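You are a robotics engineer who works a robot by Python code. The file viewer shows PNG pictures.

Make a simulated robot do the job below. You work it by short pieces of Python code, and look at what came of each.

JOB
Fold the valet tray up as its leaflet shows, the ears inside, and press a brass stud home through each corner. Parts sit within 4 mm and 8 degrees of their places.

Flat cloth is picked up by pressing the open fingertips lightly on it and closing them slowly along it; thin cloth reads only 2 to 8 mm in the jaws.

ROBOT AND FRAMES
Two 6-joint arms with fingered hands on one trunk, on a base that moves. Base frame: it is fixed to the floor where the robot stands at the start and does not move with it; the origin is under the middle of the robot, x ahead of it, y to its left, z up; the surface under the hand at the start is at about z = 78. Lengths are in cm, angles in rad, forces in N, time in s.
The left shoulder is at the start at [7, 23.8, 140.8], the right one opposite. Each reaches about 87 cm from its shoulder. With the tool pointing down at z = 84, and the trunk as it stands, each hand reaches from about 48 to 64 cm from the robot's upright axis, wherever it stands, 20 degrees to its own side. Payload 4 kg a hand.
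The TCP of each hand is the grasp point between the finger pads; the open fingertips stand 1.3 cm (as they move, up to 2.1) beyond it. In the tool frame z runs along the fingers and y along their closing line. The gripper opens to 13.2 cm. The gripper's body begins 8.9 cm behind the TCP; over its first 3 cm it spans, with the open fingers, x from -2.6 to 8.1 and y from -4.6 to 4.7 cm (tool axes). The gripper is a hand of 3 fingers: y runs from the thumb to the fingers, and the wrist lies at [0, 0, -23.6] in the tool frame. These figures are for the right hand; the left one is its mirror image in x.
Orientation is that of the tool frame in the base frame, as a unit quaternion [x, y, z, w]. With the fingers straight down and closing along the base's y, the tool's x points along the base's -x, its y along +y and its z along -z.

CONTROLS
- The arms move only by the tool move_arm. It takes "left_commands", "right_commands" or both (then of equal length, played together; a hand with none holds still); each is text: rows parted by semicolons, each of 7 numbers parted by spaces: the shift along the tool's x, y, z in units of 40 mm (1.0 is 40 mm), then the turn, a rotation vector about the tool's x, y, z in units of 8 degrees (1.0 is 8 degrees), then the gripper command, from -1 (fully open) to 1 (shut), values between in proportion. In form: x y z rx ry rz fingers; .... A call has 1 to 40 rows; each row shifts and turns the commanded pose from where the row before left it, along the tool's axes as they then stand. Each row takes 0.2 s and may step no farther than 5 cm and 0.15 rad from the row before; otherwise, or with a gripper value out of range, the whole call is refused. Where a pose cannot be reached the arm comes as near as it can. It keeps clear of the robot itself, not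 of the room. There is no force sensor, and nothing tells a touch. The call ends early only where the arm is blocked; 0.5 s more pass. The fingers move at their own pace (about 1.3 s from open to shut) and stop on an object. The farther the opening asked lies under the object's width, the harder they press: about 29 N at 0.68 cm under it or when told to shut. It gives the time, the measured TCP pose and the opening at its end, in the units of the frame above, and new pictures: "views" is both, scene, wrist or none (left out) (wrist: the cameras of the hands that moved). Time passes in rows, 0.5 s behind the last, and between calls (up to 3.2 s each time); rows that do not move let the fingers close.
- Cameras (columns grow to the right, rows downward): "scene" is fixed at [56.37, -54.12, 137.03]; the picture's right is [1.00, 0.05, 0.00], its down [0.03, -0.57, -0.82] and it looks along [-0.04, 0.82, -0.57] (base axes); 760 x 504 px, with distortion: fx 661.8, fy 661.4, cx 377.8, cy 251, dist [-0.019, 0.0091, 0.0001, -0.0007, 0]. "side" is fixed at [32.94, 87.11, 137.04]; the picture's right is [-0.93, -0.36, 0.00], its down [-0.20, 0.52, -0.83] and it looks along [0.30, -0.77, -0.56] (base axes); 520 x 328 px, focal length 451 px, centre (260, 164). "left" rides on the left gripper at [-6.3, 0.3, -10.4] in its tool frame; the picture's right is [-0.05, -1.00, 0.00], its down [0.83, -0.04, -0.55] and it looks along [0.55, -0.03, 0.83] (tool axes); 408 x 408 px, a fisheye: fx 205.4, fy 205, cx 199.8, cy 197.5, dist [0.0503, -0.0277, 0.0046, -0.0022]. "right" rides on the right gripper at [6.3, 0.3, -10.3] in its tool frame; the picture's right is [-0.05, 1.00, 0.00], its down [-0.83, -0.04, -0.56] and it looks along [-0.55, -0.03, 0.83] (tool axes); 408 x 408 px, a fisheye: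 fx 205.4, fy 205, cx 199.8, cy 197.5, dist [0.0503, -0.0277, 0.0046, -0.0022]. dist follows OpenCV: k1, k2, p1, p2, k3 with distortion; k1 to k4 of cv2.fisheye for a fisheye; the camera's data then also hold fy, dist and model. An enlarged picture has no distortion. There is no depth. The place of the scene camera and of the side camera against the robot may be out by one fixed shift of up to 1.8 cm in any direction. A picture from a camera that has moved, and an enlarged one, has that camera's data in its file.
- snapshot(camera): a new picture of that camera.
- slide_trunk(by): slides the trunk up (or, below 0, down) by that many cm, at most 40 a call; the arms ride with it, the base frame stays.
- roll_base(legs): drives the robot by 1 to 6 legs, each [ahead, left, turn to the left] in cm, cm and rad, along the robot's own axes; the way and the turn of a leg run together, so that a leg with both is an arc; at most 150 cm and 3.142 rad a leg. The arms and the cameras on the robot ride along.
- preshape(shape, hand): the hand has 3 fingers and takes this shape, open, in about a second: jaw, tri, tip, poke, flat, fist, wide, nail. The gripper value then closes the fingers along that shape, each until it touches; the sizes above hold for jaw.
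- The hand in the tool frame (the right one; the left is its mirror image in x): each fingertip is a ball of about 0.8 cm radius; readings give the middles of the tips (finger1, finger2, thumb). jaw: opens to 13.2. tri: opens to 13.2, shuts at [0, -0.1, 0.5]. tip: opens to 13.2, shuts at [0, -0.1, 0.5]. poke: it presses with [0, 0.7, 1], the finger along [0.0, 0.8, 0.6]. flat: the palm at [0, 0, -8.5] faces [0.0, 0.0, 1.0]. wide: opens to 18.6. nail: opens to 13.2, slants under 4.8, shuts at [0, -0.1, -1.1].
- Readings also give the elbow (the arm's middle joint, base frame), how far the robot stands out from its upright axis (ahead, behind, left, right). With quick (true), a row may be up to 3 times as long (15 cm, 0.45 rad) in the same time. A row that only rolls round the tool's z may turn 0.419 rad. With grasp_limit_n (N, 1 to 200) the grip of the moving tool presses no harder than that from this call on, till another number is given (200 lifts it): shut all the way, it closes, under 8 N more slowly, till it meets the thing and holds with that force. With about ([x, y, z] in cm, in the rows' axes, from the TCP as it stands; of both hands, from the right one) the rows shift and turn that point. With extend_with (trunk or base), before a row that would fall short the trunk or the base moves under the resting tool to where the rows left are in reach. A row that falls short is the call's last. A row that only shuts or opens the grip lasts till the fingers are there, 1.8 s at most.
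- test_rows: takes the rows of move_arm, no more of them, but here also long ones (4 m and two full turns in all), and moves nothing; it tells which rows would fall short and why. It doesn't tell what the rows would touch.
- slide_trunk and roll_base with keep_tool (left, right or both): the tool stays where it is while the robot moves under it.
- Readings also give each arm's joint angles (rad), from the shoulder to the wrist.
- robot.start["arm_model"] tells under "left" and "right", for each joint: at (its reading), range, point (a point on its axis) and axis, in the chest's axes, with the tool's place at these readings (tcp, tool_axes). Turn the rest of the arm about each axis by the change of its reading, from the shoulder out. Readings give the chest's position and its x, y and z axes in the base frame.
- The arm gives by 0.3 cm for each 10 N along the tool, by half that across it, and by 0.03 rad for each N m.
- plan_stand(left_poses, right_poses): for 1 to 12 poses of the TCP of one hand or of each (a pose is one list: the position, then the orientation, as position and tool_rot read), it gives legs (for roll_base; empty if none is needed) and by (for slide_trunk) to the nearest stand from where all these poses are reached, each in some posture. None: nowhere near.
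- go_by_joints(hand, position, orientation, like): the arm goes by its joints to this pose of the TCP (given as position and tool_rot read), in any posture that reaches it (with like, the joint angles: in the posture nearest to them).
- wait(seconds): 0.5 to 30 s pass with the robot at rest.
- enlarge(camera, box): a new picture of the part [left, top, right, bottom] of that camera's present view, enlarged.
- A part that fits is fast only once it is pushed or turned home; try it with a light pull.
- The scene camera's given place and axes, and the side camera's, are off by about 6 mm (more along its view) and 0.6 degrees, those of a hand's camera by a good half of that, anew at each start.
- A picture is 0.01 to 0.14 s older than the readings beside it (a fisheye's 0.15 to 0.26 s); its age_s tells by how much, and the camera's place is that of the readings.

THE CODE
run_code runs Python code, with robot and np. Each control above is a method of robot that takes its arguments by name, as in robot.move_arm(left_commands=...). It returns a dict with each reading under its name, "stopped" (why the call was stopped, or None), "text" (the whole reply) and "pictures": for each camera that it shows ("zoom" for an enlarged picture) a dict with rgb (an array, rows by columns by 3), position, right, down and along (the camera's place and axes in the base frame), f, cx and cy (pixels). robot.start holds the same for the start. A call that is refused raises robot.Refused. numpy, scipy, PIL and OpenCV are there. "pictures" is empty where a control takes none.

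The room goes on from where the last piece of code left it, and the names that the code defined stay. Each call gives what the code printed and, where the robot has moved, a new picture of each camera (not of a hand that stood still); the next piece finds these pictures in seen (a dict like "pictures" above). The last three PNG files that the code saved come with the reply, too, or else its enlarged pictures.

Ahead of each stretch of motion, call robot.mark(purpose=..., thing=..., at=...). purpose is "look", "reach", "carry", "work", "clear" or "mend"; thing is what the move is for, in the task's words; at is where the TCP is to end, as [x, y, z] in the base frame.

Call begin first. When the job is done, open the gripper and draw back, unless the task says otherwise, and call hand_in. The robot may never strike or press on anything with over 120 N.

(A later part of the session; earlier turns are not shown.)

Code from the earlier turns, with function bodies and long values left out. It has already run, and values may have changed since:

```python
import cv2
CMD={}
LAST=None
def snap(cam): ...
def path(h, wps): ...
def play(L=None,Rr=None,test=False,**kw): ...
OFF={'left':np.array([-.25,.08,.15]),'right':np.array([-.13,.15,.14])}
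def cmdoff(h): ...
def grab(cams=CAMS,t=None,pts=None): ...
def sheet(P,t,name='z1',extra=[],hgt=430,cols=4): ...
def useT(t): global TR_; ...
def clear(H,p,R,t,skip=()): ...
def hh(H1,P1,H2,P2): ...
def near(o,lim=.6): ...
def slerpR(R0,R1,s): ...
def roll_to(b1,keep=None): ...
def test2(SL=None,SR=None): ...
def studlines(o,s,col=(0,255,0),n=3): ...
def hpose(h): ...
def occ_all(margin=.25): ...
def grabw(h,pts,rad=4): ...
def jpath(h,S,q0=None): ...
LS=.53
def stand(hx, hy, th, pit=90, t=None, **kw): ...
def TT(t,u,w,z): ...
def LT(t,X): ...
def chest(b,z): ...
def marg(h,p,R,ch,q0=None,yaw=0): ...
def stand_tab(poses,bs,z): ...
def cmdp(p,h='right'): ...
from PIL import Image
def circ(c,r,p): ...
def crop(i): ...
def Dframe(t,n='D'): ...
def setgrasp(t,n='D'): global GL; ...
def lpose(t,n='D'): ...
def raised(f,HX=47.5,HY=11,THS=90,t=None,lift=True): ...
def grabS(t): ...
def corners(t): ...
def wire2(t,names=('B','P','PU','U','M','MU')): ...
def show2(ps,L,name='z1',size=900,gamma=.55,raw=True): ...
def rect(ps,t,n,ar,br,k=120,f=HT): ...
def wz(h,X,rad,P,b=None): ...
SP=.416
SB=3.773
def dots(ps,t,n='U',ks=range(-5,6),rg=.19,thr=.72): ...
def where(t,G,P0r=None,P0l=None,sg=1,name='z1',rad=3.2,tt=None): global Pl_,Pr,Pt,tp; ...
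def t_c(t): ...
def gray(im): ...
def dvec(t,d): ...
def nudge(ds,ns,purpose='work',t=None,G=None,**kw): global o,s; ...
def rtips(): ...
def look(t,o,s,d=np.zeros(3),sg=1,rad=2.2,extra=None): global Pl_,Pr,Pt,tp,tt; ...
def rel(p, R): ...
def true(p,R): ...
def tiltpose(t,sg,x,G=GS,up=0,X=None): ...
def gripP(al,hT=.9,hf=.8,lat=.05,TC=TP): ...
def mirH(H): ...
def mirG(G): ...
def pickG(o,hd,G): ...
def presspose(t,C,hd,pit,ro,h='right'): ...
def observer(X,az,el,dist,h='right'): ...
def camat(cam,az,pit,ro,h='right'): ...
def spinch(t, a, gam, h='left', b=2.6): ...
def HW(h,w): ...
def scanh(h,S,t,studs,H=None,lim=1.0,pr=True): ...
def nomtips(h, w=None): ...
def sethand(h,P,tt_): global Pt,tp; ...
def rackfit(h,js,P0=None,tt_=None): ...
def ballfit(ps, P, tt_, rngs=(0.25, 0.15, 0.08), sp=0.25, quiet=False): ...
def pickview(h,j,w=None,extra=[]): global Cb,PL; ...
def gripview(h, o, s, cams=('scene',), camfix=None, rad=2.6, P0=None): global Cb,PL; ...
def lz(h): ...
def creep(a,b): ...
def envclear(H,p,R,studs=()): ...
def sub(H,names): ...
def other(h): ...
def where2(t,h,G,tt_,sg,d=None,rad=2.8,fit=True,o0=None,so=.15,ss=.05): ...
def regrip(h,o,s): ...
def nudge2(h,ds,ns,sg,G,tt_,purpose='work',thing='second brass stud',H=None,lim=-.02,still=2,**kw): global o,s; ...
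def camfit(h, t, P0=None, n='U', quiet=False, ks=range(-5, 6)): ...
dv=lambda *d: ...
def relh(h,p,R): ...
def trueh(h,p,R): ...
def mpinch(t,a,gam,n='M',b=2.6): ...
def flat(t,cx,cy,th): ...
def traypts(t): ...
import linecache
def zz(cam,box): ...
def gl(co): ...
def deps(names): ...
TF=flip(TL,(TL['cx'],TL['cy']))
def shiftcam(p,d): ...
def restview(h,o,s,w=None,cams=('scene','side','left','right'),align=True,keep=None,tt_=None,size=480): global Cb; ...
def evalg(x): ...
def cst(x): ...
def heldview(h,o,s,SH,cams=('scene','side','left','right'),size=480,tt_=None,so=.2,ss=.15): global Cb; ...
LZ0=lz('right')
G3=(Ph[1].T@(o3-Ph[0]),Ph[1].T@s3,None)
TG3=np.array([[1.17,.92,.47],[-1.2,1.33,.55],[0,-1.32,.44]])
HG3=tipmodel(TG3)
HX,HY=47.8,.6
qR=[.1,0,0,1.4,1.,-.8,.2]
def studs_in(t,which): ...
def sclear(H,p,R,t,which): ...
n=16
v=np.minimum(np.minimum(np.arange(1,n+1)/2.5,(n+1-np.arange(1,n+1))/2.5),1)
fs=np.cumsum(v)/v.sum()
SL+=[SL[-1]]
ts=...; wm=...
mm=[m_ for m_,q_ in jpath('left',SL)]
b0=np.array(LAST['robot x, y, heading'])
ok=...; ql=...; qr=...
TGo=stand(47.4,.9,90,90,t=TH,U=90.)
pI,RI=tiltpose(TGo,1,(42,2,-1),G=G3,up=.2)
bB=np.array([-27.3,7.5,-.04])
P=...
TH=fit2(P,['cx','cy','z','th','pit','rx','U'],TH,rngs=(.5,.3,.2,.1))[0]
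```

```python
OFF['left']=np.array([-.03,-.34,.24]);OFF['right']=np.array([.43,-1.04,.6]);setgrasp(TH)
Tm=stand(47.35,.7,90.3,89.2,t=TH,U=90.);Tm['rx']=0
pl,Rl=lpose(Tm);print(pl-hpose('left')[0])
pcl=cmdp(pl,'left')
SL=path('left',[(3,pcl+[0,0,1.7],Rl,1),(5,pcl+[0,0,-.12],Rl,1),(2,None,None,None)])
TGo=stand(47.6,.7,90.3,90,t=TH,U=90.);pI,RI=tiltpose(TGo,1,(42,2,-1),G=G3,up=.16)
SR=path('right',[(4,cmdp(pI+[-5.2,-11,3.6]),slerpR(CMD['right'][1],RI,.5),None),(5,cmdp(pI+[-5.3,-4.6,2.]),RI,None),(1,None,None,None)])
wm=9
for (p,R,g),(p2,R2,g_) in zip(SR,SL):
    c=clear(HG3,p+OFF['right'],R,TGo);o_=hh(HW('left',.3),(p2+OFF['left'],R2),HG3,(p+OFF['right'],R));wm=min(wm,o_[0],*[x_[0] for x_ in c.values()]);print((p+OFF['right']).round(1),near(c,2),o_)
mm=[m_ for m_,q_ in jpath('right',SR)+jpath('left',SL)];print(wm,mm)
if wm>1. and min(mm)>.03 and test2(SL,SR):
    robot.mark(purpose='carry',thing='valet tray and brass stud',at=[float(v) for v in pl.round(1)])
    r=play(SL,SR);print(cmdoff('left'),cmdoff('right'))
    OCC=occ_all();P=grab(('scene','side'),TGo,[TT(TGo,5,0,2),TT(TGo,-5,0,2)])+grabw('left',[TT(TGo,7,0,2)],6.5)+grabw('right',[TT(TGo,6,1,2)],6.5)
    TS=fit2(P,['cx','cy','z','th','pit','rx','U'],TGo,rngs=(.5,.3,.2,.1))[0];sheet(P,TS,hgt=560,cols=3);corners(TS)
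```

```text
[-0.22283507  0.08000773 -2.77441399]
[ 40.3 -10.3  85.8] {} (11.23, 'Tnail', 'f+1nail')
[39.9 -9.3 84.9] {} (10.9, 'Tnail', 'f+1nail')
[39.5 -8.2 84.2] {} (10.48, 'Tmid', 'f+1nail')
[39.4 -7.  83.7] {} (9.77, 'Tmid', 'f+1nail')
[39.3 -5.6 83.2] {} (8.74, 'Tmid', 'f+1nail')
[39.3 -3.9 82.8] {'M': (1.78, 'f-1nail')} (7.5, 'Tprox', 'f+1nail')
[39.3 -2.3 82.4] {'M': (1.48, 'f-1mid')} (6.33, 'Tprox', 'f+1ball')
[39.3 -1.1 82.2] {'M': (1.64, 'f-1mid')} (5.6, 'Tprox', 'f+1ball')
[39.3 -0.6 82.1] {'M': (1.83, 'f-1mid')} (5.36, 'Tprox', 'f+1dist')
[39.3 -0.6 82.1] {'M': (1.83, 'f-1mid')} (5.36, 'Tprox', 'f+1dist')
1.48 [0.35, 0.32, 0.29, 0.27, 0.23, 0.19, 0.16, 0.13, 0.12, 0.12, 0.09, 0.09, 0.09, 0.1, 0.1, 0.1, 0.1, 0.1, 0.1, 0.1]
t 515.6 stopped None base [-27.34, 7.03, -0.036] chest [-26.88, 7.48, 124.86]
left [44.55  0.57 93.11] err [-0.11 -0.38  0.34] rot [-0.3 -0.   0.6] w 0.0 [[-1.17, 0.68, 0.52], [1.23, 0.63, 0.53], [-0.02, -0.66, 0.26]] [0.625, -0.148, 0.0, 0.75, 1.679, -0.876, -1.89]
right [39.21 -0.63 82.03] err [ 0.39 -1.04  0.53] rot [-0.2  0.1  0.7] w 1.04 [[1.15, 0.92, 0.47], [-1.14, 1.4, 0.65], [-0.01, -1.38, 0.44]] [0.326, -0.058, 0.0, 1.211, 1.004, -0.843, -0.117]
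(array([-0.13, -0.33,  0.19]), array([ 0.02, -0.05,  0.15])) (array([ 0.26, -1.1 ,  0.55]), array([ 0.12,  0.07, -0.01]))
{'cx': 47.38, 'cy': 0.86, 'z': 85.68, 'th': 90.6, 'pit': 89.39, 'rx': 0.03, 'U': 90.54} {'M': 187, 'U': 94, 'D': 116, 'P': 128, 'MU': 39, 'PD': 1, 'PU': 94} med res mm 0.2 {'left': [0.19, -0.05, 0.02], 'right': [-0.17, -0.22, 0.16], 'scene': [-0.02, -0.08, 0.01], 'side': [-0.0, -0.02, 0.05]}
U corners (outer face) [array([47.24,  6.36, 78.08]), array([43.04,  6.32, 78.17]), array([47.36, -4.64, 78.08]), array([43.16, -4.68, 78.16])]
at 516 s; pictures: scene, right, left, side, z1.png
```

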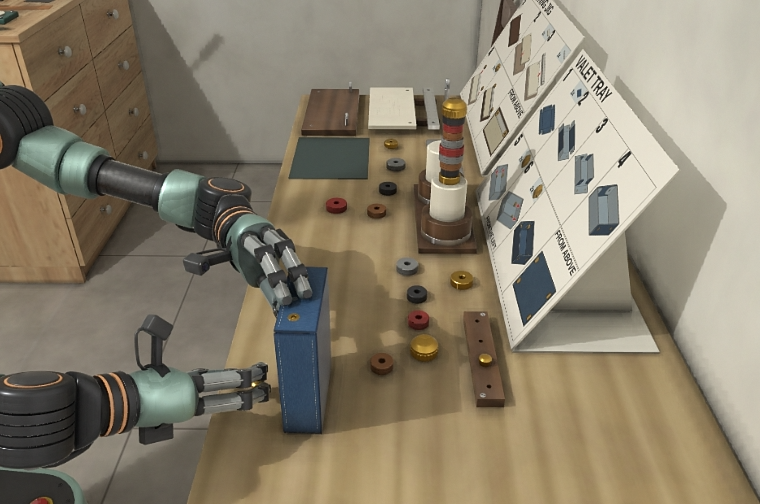

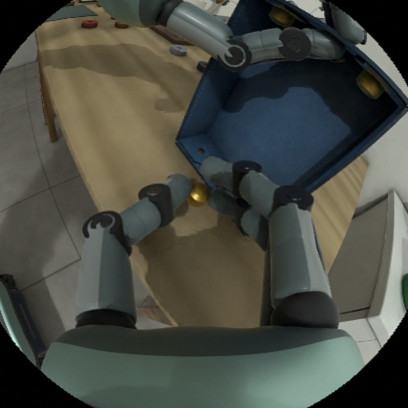

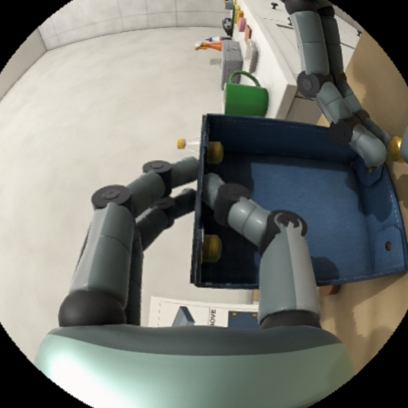

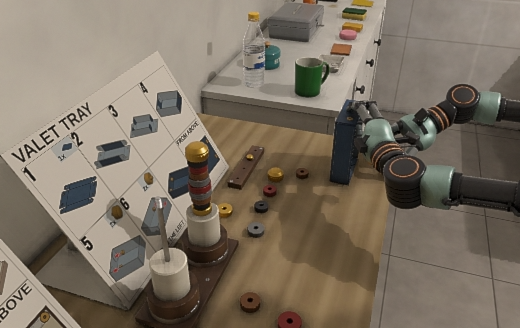

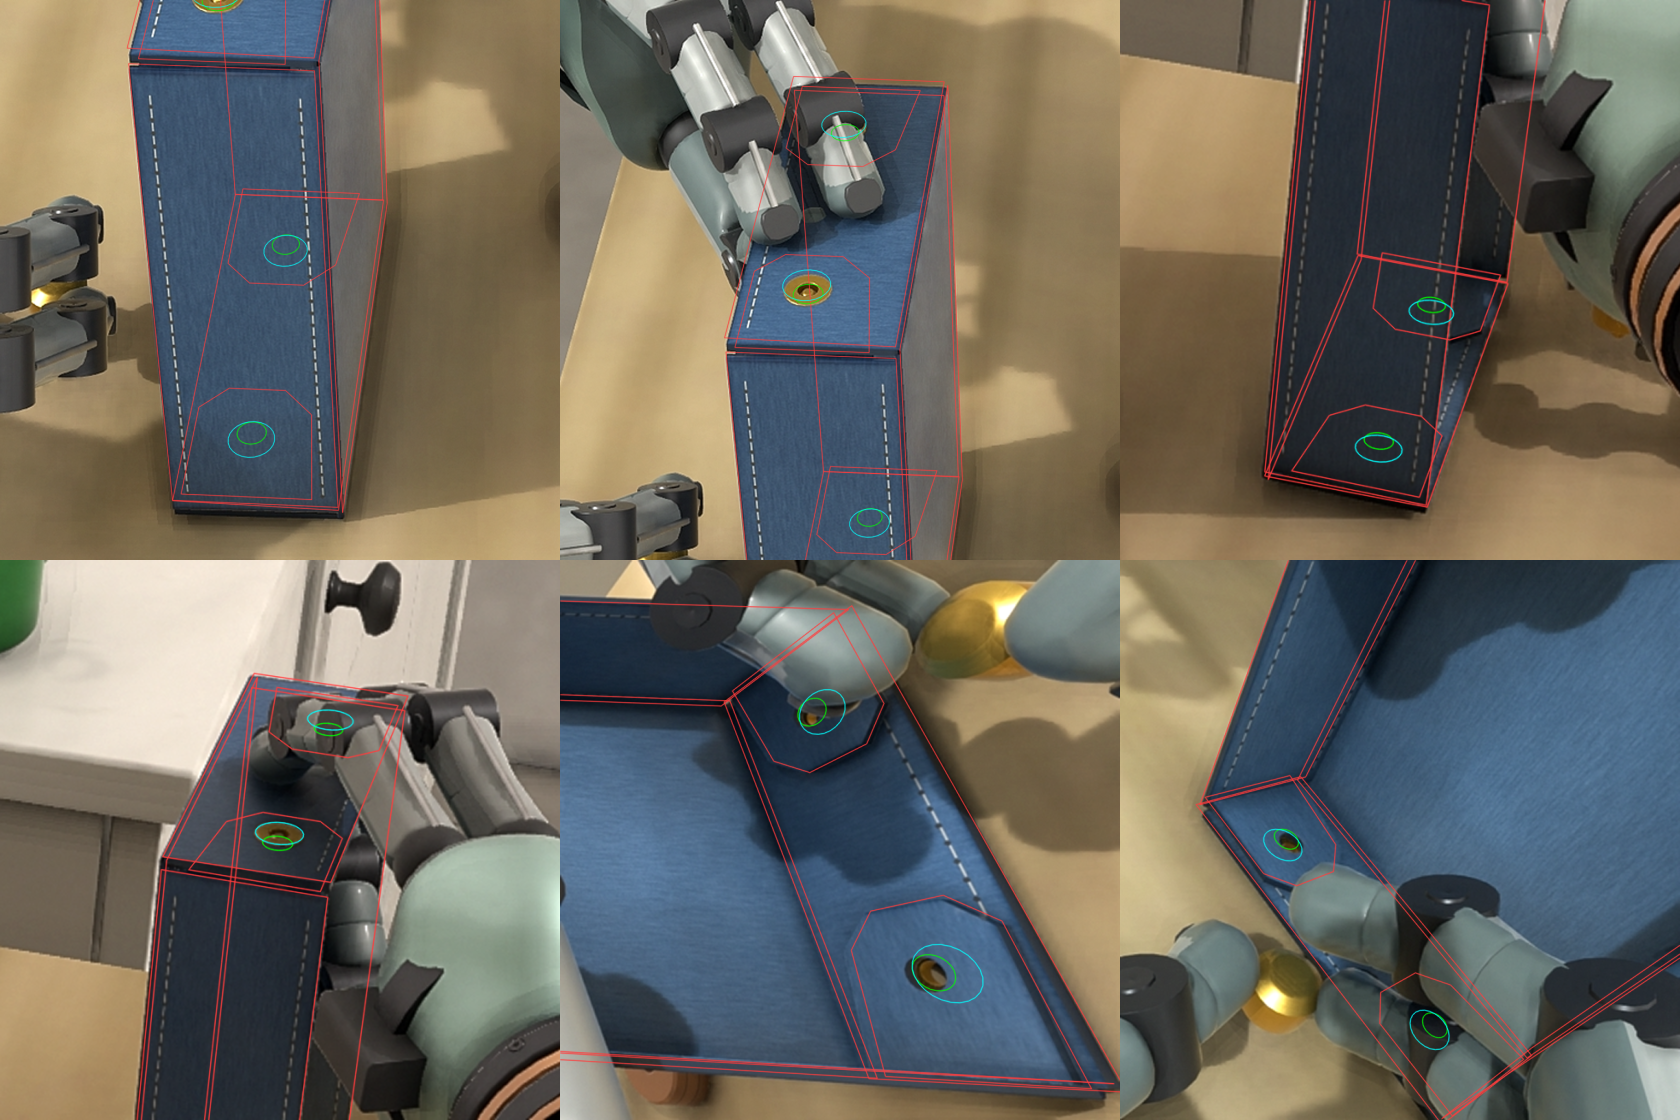

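```python
OFF['left']=np.array([-.12,-.35,.25]);OFF['right']=np.array([.32,-1.07,.54])
h_=TT(TS,7.5,0,0);TS=stand(h_[0],h_[1],TS['th'],89.5,t=TS,U=89.5,PU=89.5,MU=89.5);useT(TS);print(TS)
HPs={}
Xh=TT(TS,7.2,3.4,2.5)
HPs['left']=camfit('left',TS);HPs['right']=camfit('right',TS)
ps=[wz(k_,Xh,1.4,HPs[k_]) for k_ in('left','right')];show2(ps,wire2(TS),size=700)
ims=[]
for k_ in('left','right'):
    b=snap(k_);pp=[wz(k_,TT(TS,7.4,w_,3.2),2.6,HPs[k_],b) for w_ in(-4.2,-1.4,1.4,4.2)]
    im=rect(pp,TS,'U',(-6,6),(1.6,4.6),k=150);im=(255*(im/255.)**.55).astype(np.uint8)
    for a in range(-12,13): cv2.line(im,(int((a*SP+6)*150),int((4.6-SB)*150)-30),(int((a*SP+6)*150),int((4.6-SB)*150)-15),(255,0,0),1)
    for s_ in(1,-1): cv2.circle(im,(int((s_*3.4+6)*150),int((4.6-2.5)*150)),int(.255*150),(0,255,255),1)
    ims.append(im)
Image.fromarray(np.vstack(ims)).save('z2.png')
```

```text
{'cx': np.float64(47.36836329495503), 'cy': np.float64(0.8619675104008896), 'th': np.float64(90.60077341947361), 'z': np.float64(85.64971442298129), 'P': 90.0, 'M': 90.0, 'PU': 89.5, 'PD': 89.5, 'MU': 89.5, 'MD': 89.5, 'U': 89.5, 'D': 89.5, 'rx': 0, 'ry': 0, 'pit': 89.5}
left dots [-4, -3, -2, -1, 0, 1, 2, 3, 4, 5] res 0.002 moved [-0.21  0.09  0.13] vs nominal [-0.21  0.15  0.13]
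right dots [-2, -1, 4] res 0.004 moved [-0.09 -0.24  0.19] vs nominal [-0.07 -0.26  0.2 ]
at 516 s; pictures: z1.png, z2.png
```

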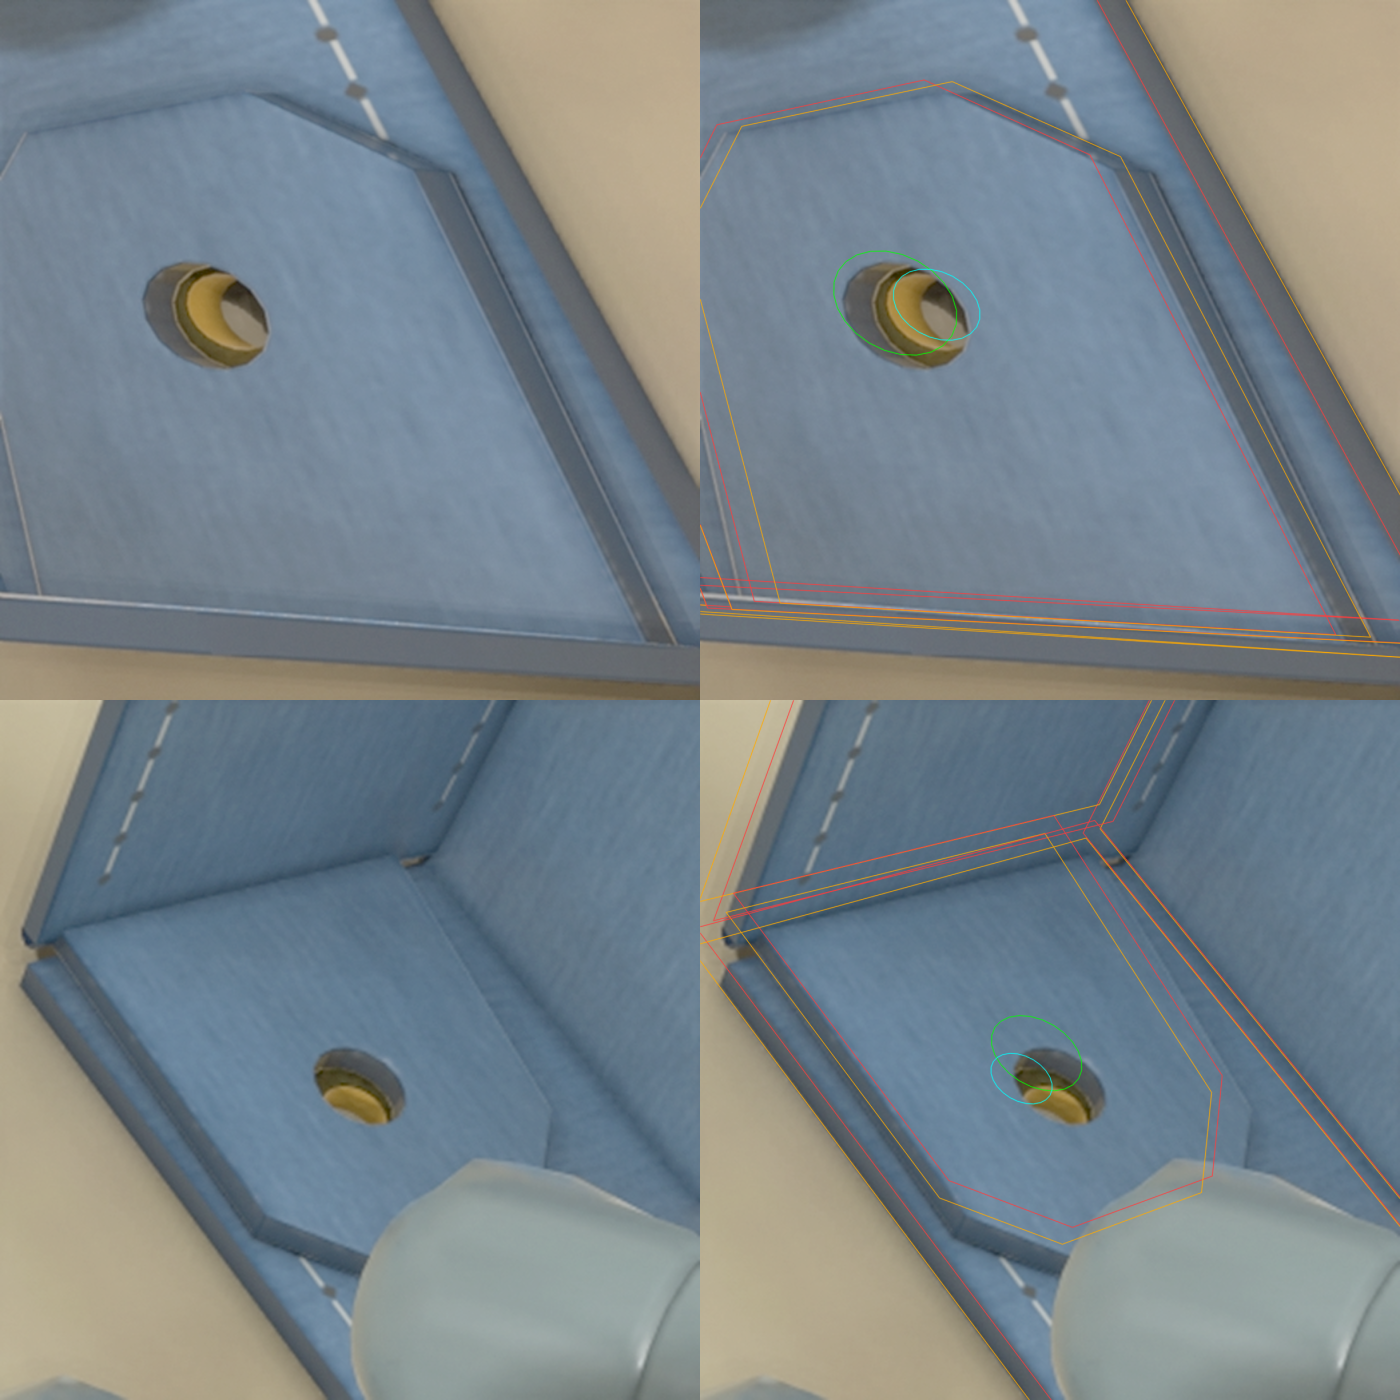

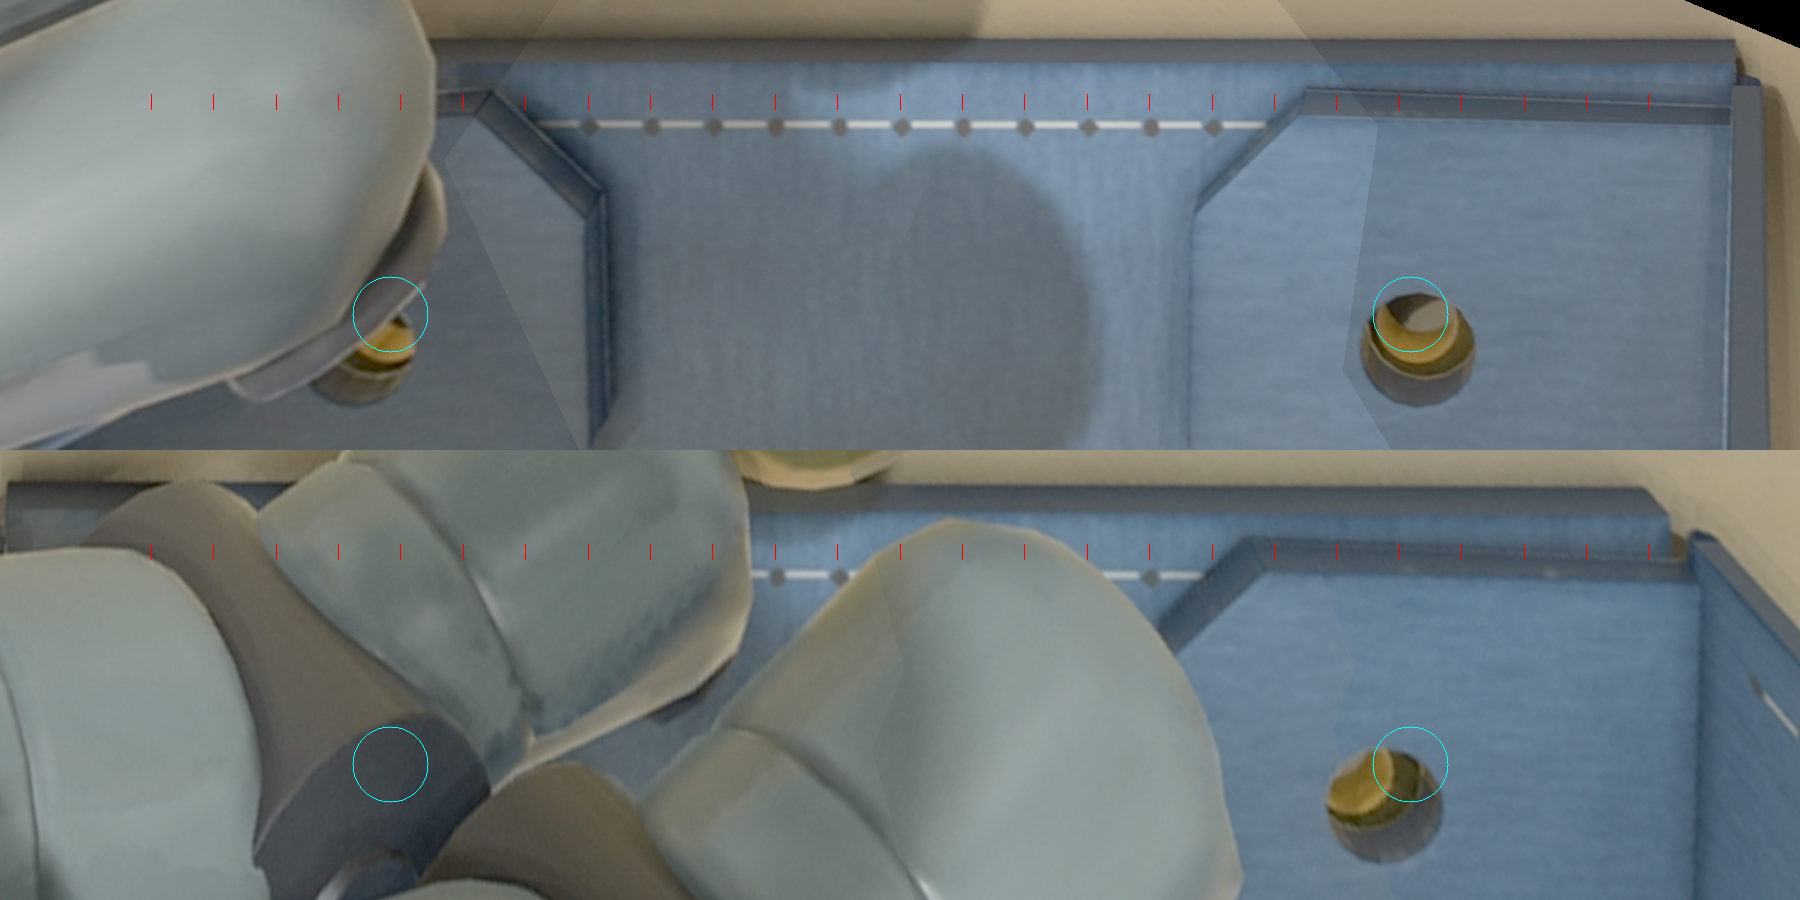

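```python
HPs['right']=camfit('right',TS,(HPs['right'][0]+dvec(TS,[0,.416,0]),HPs['right'][1]))
TS['P']=88.7;TS['M']=89.
ps=[wz(k_,Xh,1.8,HPs[k_]) for k_ in('left','right')];show2(ps,wire2(TS),size=600,raw=False,name='z2')
o,s=where2(TS,'right',G3,TG3,1)
G4=regrip('right',o,s);print(G4,G3)
X=o-.5*s;show2([wz(k_,X,2.2,HPs[k_]) for k_ in('right','left')],studlines(o,s,n=4),size=600,raw=False)
for x_ in[(42,2,-1),(42,0,0),(40,0,0),(40,2,0),(42,0,3),(40,0,3),(42,-2,3),(38,0,0),(40,-2,0),(40,3,3)]:
    p,R=tiltpose(TS,1,x_,G=G4,up=.22);print(x_,near(clear(HG3,p,R,TS),.6),round(float(marg('right',p,R,LAST['chest position'],LAST['right_joint angles'],-.036)[0]),2))
```

```text
right dots [-1, 0, 5] res 0.004 moved [-0.01 -0.    0.01] vs nominal [-0.08  0.15  0.21]
right dots [-1, 0, 5] res 0.004 moved [ 0.  0. -0.] vs nominal [-0.08  0.15  0.21]
left dots [-4, -3, -2, -1, 0, 1, 2, 3, 4, 5] res 0.002 moved [ 0. -0. -0.] vs nominal [-0.21  0.14  0.13]
by the grip: root [ 4.88 -1.18  7.74] tip [ 5.41 -1.17  7.75]
stud fit: shift [-0.07 -0.09 -0.06] tilt deg [0.2 0. ] res 0.006 [72, 57]
by the pictures: root [ 4.94 -1.27  7.81] tip [ 5.47 -1.26  7.82] s [0.999 0.03  0.012]
(array([-1.22580595, -0.25387353,  0.89288859]), array([-0.80871891, -0.43453073,  0.39643003]), None) (array([-1.13184304, -0.22642463,  0.97281981]), array([-0.80998172, -0.43121166,  0.39747467]), None)
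(42, 2, -1) {'B': (0.23, 'f-1mid'), 'P': (0.03, 'Tnail'), 'PU': (0.07, 'Tnail'), 'U': (0.37, 'Tnail'), 'table': (0.57, 'Tnail')} 0.1
(42, 0, 0) {'B': (0.27, 'f-1mid'), 'P': (0.0, 'Tnail'), 'PU': (-0.0, 'Tnail'), 'U': (0.3, 'Tnail'), 'table': (0.5, 'Tnail')} 0.09
(40, 0, 0) {'B': (0.37, 'f-1mid'), 'P': (-0.03, 'Tnail'), 'PU': (-0.0, 'Tnail'), 'U': (0.3, 'Tnail'), 'table': (0.5, 'Tnail')} 0.07
(40, 2, 0) {'B': (0.37, 'f-1mid'), 'P': (-0.0, 'Tnail'), 'PU': (0.05, 'Tnail'), 'U': (0.36, 'Tnail'), 'table': (0.56, 'Tnail')} 0.08
(42, 0, 3) {'B': (0.4, 'f-1mid'), 'P': (0.0, 'Tnail'), 'PU': (-0.05, 'Tnail'), 'U': (0.24, 'Tnail'), 'table': (0.44, 'Tnail')} 0.08
(40, 0, 3) {'B': (0.49, 'f-1mid'), 'P': (-0.03, 'Tnail'), 'PU': (-0.05, 'Tnail'), 'U': (0.25, 'Tnail'), 'table': (0.45, 'Tnail')} 0.07
(42, -2, 3) {'B': (0.4, 'f-1mid'), 'P': (-0.02, 'Tnail'), 'PU': (-0.07, 'Tnail'), 'U': (0.19, 'Tnail'), 'table': (0.39, 'Tnail')} 0.07
(38, 0, 0) {'B': (0.46, 'f-1mid'), 'P': (-0.06, 'Tnail'), 'PU': (-0.0, 'Tnail'), 'U': (0.3, 'Tnail'), 'table': (0.5, 'Tnail')} 0.05
(40, -2, 0) {'B': (0.37, 'f-1mid'), 'P': (-0.06, 'Tnail'), 'PU': (-0.06, 'Tnail'), 'U': (0.25, 'Tnail'), 'table': (0.45, 'Tnail')} 0.06
(40, 3, 3) {'B': (0.49, 'f-1mid'), 'P': (0.01, 'Tnail'), 'PU': (0.04, 'Tnail'), 'U': (0.33, 'Tnail'), 'table': (0.51, 'Tmid')} 0.08
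at 516 s; pictures: z2.png, z1.png
```

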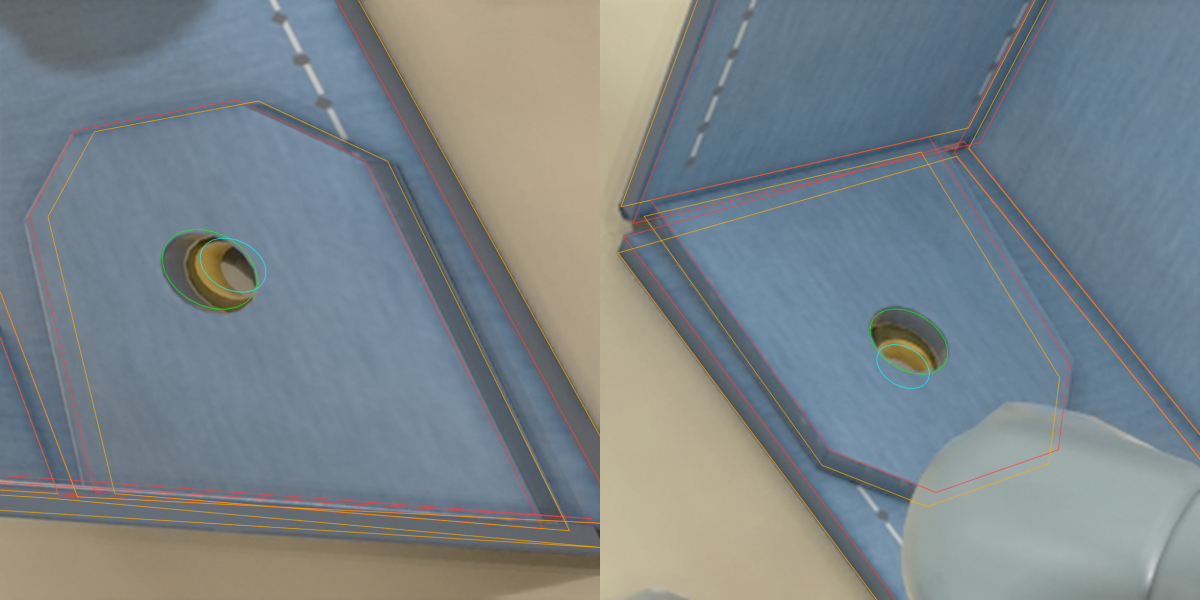

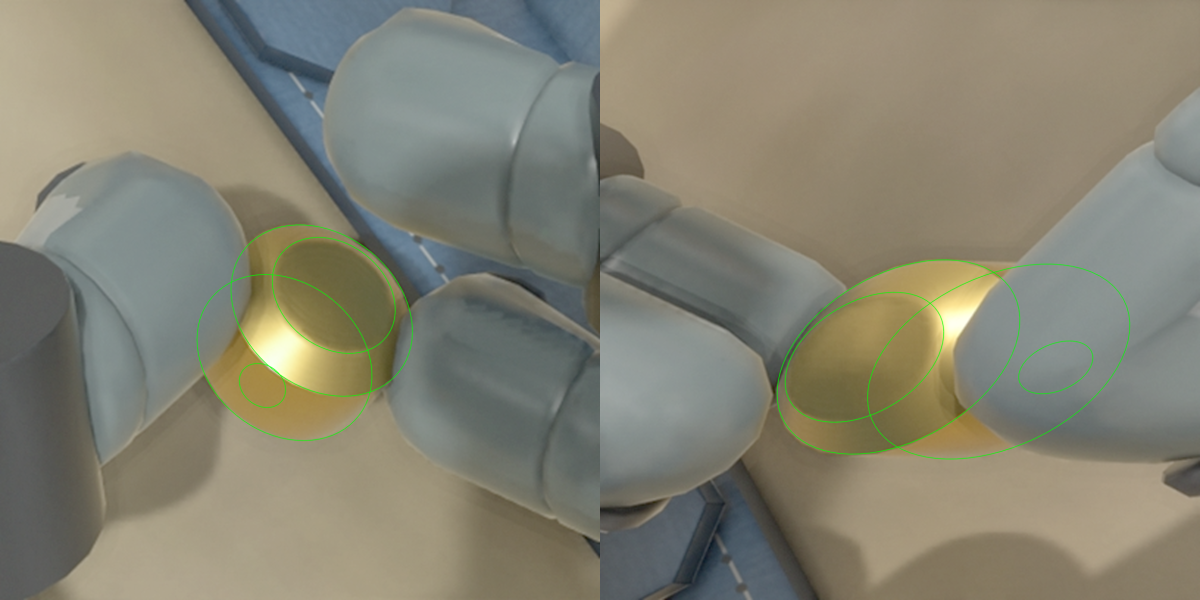

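```python
for x_ in[(42,2,-1),(42,5,0),(43,6,2),(44,8,2),(44,8,4),(42,8,0),(45,6,4),(46,8,5)]:
    p,R=tiltpose(TS,1,x_,G=G3,up=.18);print(x_,near(clear(HG3,p,R,TS),.6),round(float(marg('right',p,R,LAST['chest position'],LAST['right_joint angles'],-.036)[0]),2),np.degrees(np.arcsin(-R[2,2])).round(1),hh(HW('left',.3),hpose('left'),HG3,(p,R)))
print(LS)
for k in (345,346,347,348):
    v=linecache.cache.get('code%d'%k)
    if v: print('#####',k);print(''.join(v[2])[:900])
```

```text
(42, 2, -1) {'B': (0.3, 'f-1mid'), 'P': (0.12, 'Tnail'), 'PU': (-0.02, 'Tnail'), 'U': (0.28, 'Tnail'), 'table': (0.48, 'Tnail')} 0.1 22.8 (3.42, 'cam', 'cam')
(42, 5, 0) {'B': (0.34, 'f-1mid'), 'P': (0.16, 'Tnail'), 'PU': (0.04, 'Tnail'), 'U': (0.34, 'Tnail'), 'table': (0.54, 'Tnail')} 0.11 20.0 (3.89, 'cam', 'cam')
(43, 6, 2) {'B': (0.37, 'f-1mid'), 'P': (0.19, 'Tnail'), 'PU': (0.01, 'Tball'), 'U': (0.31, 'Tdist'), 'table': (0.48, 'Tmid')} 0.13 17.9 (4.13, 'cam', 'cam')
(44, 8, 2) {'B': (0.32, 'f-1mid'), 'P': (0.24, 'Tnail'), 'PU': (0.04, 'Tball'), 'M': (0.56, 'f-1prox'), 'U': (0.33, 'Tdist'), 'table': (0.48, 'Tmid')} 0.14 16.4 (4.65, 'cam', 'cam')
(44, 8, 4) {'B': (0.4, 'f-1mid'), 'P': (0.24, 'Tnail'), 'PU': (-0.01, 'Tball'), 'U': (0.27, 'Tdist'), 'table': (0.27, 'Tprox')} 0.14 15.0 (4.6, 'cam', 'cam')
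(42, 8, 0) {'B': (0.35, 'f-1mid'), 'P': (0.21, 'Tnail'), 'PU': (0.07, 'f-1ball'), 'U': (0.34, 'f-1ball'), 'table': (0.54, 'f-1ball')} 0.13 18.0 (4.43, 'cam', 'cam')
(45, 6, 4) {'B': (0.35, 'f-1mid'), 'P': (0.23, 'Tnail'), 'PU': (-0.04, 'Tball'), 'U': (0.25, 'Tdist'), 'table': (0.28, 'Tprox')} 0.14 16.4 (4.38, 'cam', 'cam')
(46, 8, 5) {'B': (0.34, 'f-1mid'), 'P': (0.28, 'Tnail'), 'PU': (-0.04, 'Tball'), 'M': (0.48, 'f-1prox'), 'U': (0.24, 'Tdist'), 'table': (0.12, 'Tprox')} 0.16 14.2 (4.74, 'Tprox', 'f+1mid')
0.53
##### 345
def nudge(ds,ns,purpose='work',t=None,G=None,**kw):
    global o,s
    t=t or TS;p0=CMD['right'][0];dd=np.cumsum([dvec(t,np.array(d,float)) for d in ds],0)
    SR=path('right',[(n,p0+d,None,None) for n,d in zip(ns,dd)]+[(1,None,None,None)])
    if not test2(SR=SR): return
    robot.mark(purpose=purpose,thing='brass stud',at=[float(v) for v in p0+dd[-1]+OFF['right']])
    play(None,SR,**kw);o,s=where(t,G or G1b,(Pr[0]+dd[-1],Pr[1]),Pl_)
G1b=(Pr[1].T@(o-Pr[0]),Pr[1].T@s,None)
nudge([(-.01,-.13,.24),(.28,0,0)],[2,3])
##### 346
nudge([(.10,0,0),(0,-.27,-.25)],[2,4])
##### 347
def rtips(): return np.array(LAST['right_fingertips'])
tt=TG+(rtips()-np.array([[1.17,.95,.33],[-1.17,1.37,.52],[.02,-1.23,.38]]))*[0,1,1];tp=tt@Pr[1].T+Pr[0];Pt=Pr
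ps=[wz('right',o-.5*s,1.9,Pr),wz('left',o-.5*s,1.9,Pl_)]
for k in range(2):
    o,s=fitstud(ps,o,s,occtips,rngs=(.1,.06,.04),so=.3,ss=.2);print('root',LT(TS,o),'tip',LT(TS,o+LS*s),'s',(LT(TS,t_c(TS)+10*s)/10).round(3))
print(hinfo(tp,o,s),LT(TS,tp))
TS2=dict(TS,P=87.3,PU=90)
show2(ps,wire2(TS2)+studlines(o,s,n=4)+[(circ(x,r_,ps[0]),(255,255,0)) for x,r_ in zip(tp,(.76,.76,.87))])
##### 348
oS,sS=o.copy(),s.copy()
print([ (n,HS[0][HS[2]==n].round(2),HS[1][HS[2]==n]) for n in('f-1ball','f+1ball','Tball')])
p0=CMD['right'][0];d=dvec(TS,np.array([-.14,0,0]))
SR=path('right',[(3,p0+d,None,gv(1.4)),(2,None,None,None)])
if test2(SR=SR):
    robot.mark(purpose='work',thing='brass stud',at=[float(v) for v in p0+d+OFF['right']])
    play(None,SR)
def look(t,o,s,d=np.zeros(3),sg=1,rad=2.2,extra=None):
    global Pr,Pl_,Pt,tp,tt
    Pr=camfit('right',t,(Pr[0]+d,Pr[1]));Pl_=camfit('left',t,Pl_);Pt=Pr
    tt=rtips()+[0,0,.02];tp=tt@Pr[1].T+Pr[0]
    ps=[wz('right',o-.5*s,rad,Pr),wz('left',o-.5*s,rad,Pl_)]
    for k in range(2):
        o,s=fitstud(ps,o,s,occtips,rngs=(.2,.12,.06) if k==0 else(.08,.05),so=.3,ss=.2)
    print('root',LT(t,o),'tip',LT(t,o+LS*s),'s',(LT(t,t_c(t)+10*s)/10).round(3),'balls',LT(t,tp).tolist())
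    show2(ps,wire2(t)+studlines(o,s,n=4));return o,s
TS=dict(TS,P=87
at 516 s; pictures: none, as the robot has not moved
```

```python
dv=lambda *d:dvec(TS,np.array(d,float))
dR=G4[0]-G3[0]  # fingers against the camera's frame
HG4=(HG3[0]+dR,HG3[1],HG3[2])
pI,RI=tiltpose(TS,1,(43,7,1),G=G4,up=.18);tipI=LT(TS,pI+RI@(G4[0]+LS*G4[1]));print(tipI)
pso=pI+dv(*(np.array([6.5,3.17,2.72])-tipI))
pc1,Rc1=relh('right',pI+[-3.2,-1.7,1.6],RI);pc2,Rc2=relh('right',pso,RI)
SR=path('right',[(4,pc1,Rc1,None),(5,pc2,Rc2,None),(2,None,None,None)]);w=9
for p,R,g in SR:
    P_=trueh('right',p,R);c=clear(HG4,*P_,TS);w=min(w,*[x_[0] for x_ in c.values()]);print(near(c,.9),LT(TS,P_[0]+P_[1]@(G4[0]+LS*G4[1])))
mm=[m_ for m_,q_ in jpath('right',SR)];print(mm)
if w>.35 and min(mm)>.02 and test2(None,SR):
    robot.mark(purpose='carry',thing='third brass stud',at=[float(v) for v in (pc2+OFF['right']).round(1)])
    Pn=trueh('right',pc2,Rc2);r=play(None,SR);HPs['right']=Pn;print(cmdoff('right'))
    o,s=where2(TS,'right',G4,TG3+dR,1)
```

```text
[7.47 3.43 2.49]
{} [ 5.57 -0.34  7.33]
{} [5.68 0.5  6.81]
{} [5.79 1.21 6.28]
{} [5.9  1.76 5.72]
{'M': (0.82, 'f-1prox')} [6.03 2.17 5.06]
{'M': (0.78, 'f-1prox')} [6.19 2.55 4.28]
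{'P': (0.88, 'Tnail'), 'M': (0.69, 'f-1prox')} [6.34 2.87 3.52]
{'B': (0.79, 'f-1mid'), 'P': (0.56, 'Tnail'), 'M': (0.59, 'f-1prox')} [6.45 3.09 2.95]
{'B': (0.56, 'f-1mid'), 'P': (0.47, 'Tnail'), 'M': (0.59, 'f-1prox')} [6.5  3.17 2.72]
{'B': (0.56, 'f-1mid'), 'P': (0.47, 'Tnail'), 'M': (0.59, 'f-1prox')} [6.5  3.17 2.72]
{'B': (0.56, 'f-1mid'), 'P': (0.47, 'Tnail'), 'M': (0.59, 'f-1prox')} [6.5  3.17 2.72]
[0.11, 0.1, 0.1, 0.1, 0.1, 0.1, 0.11, 0.12, 0.12, 0.12, 0.12]
t 518.0 stopped None base [-27.34, 7.03, -0.036] chest [-26.85, 7.47, 124.86]
left [44.57  0.57 93.1 ] err [-0.09 -0.38  0.33] rot [-0.3 -0.   0.6] w 0.0 [[-1.17, 0.68, 0.52], [1.23, 0.63, 0.53], [-0.02, -0.66, 0.26]] [0.625, -0.148, 0.0, 0.752, 1.677, -0.876, -1.888]
right [44.13  3.74 80.83] err [ 0.34 -0.96  0.44] rot [0.1 0.7 0.2] w 1.04 [[1.15, 0.92, 0.47], [-1.14, 1.4, 0.65], [-0.01, -1.38, 0.44]] [0.559, -0.113, 0.0, 0.745, 1.297, -0.709, -0.442]
(array([ 0.23, -1.03,  0.55]), array([ 0.11,  0.08, -0.12]))
right dots [-5, -4, -3, -2, -1, 1, 2, 3] res 0.002 moved [-0.02 -0.18 -0.1 ] vs nominal [-0.07 -0.05  0.13]
left dots [-4, -3, -2, -1, 0, 1, 2, 3, 4] res 0.002 moved [ 0.03  0.   -0.02] vs nominal [-0.19  0.14  0.11]
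by the grip: root [6.05 2.91 2.73] tip [6.58 2.97 2.71]
stud fit: shift [ 0.1   0.06 -0.15] tilt deg [-0.7  1. ] res 0.009 [71, 44]
by the pictures: root [6.2  2.97 2.61] tip [6.72 3.05 2.59] s [ 0.989  0.139 -0.044]
at 518 s; pictures: scene, right, side, z1.png
```

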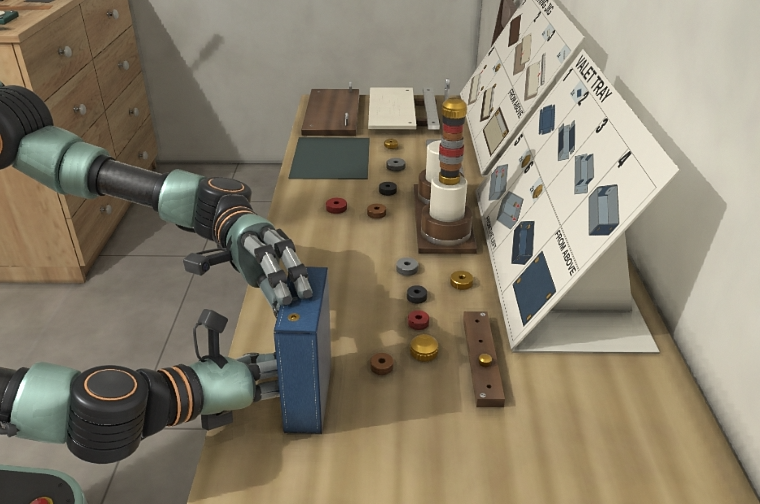

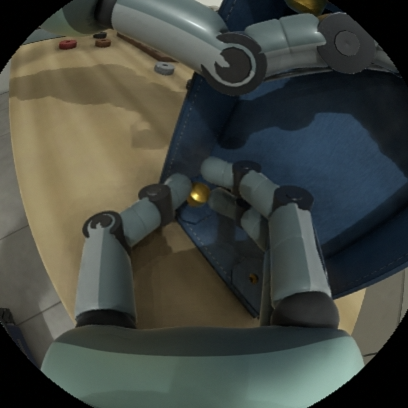

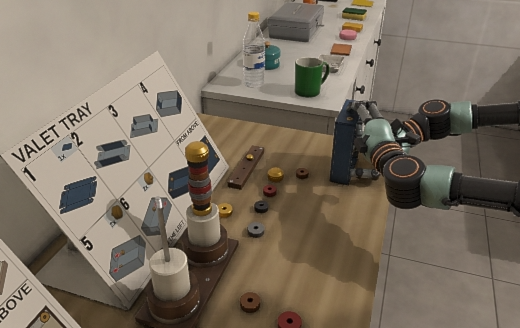

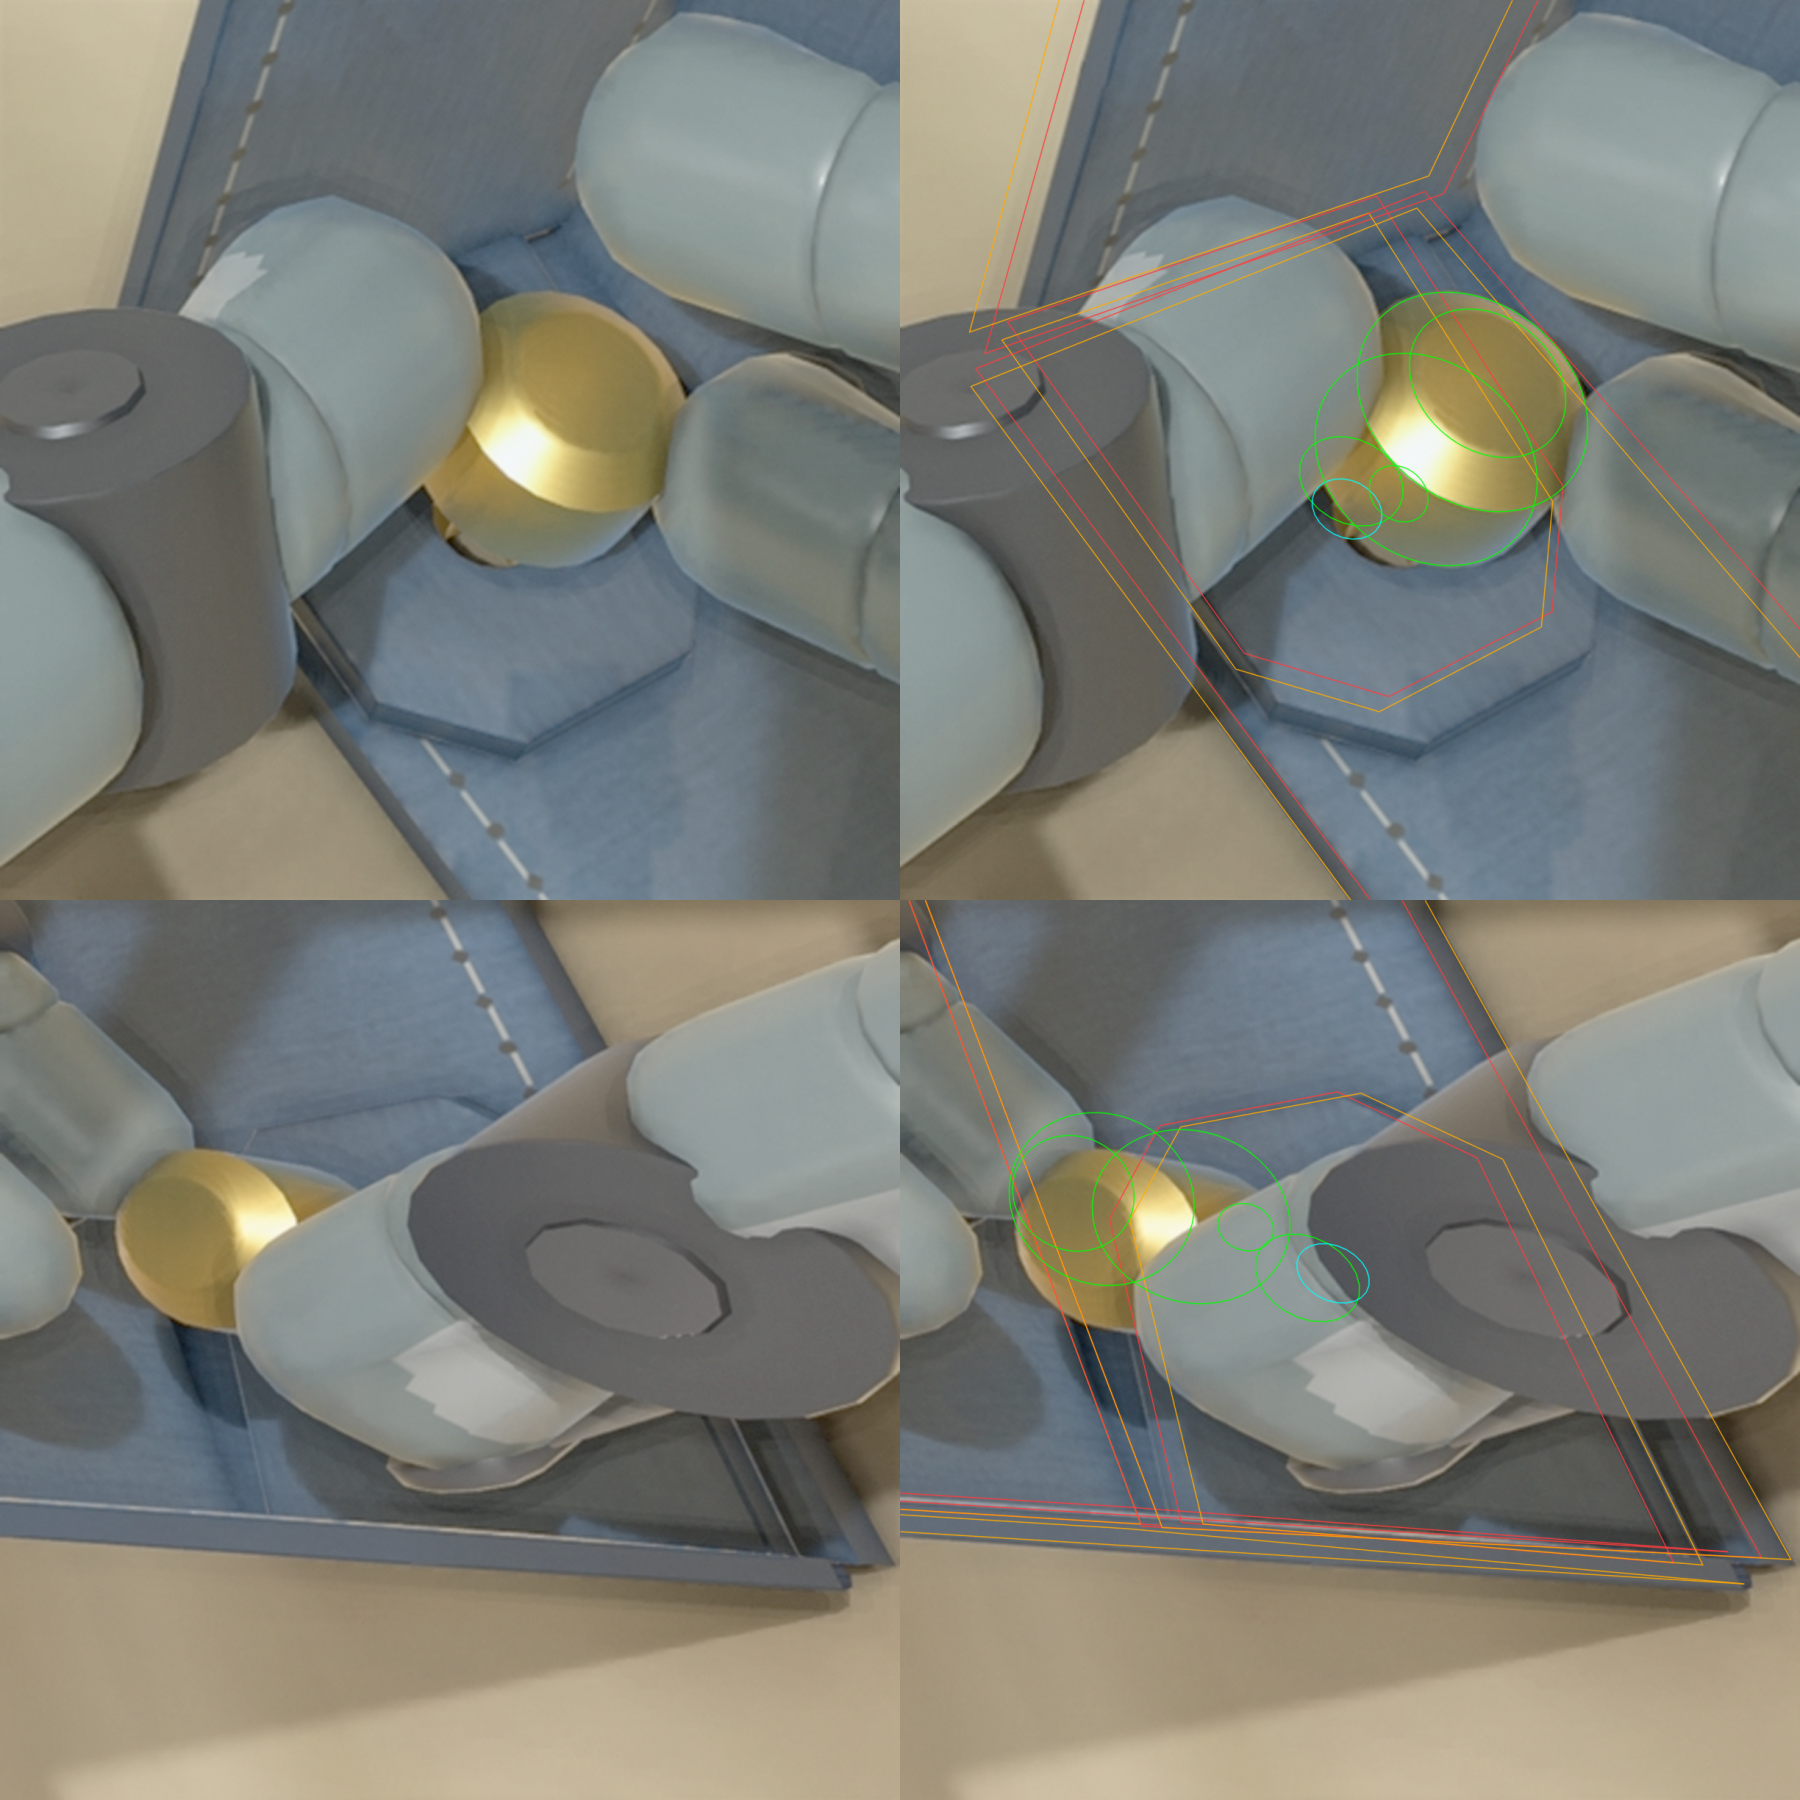

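```python
o,s=where2(TS,'right',G4,TG3+dR,1,dv(0,.416,0))
print(near(clear(HG4,*HPs['right'],TS),.9))
```

```text
right dots [-4, -3, -2, -1, 0, 1, 2, 3, 4, 5] res 0.003 moved [-0.01  0.    0.01] vs nominal [-0.08  0.37  0.14]
left dots [-4, -3, -2, -1, 0, 1, 2, 3, 4] res 0.002 moved [ 0. -0. -0.] vs nominal [-0.18  0.14  0.11]
by the grip: root [6.04 3.32 2.73] tip [6.57 3.39 2.72]
stud fit: shift [ 0.03  0.02 -0.04] tilt deg [-1.5 -0.6] res 0.013 [69, 61]
by the pictures: root [6.08 3.32 2.69] tip [6.61 3.38 2.66] s [ 0.993  0.109 -0.048]
{'B': (0.59, 'f-1mid'), 'P': (0.25, 'Tnail'), 'M': (0.81, 'f-1prox')}
at 518 s; pictures: z1.png
```

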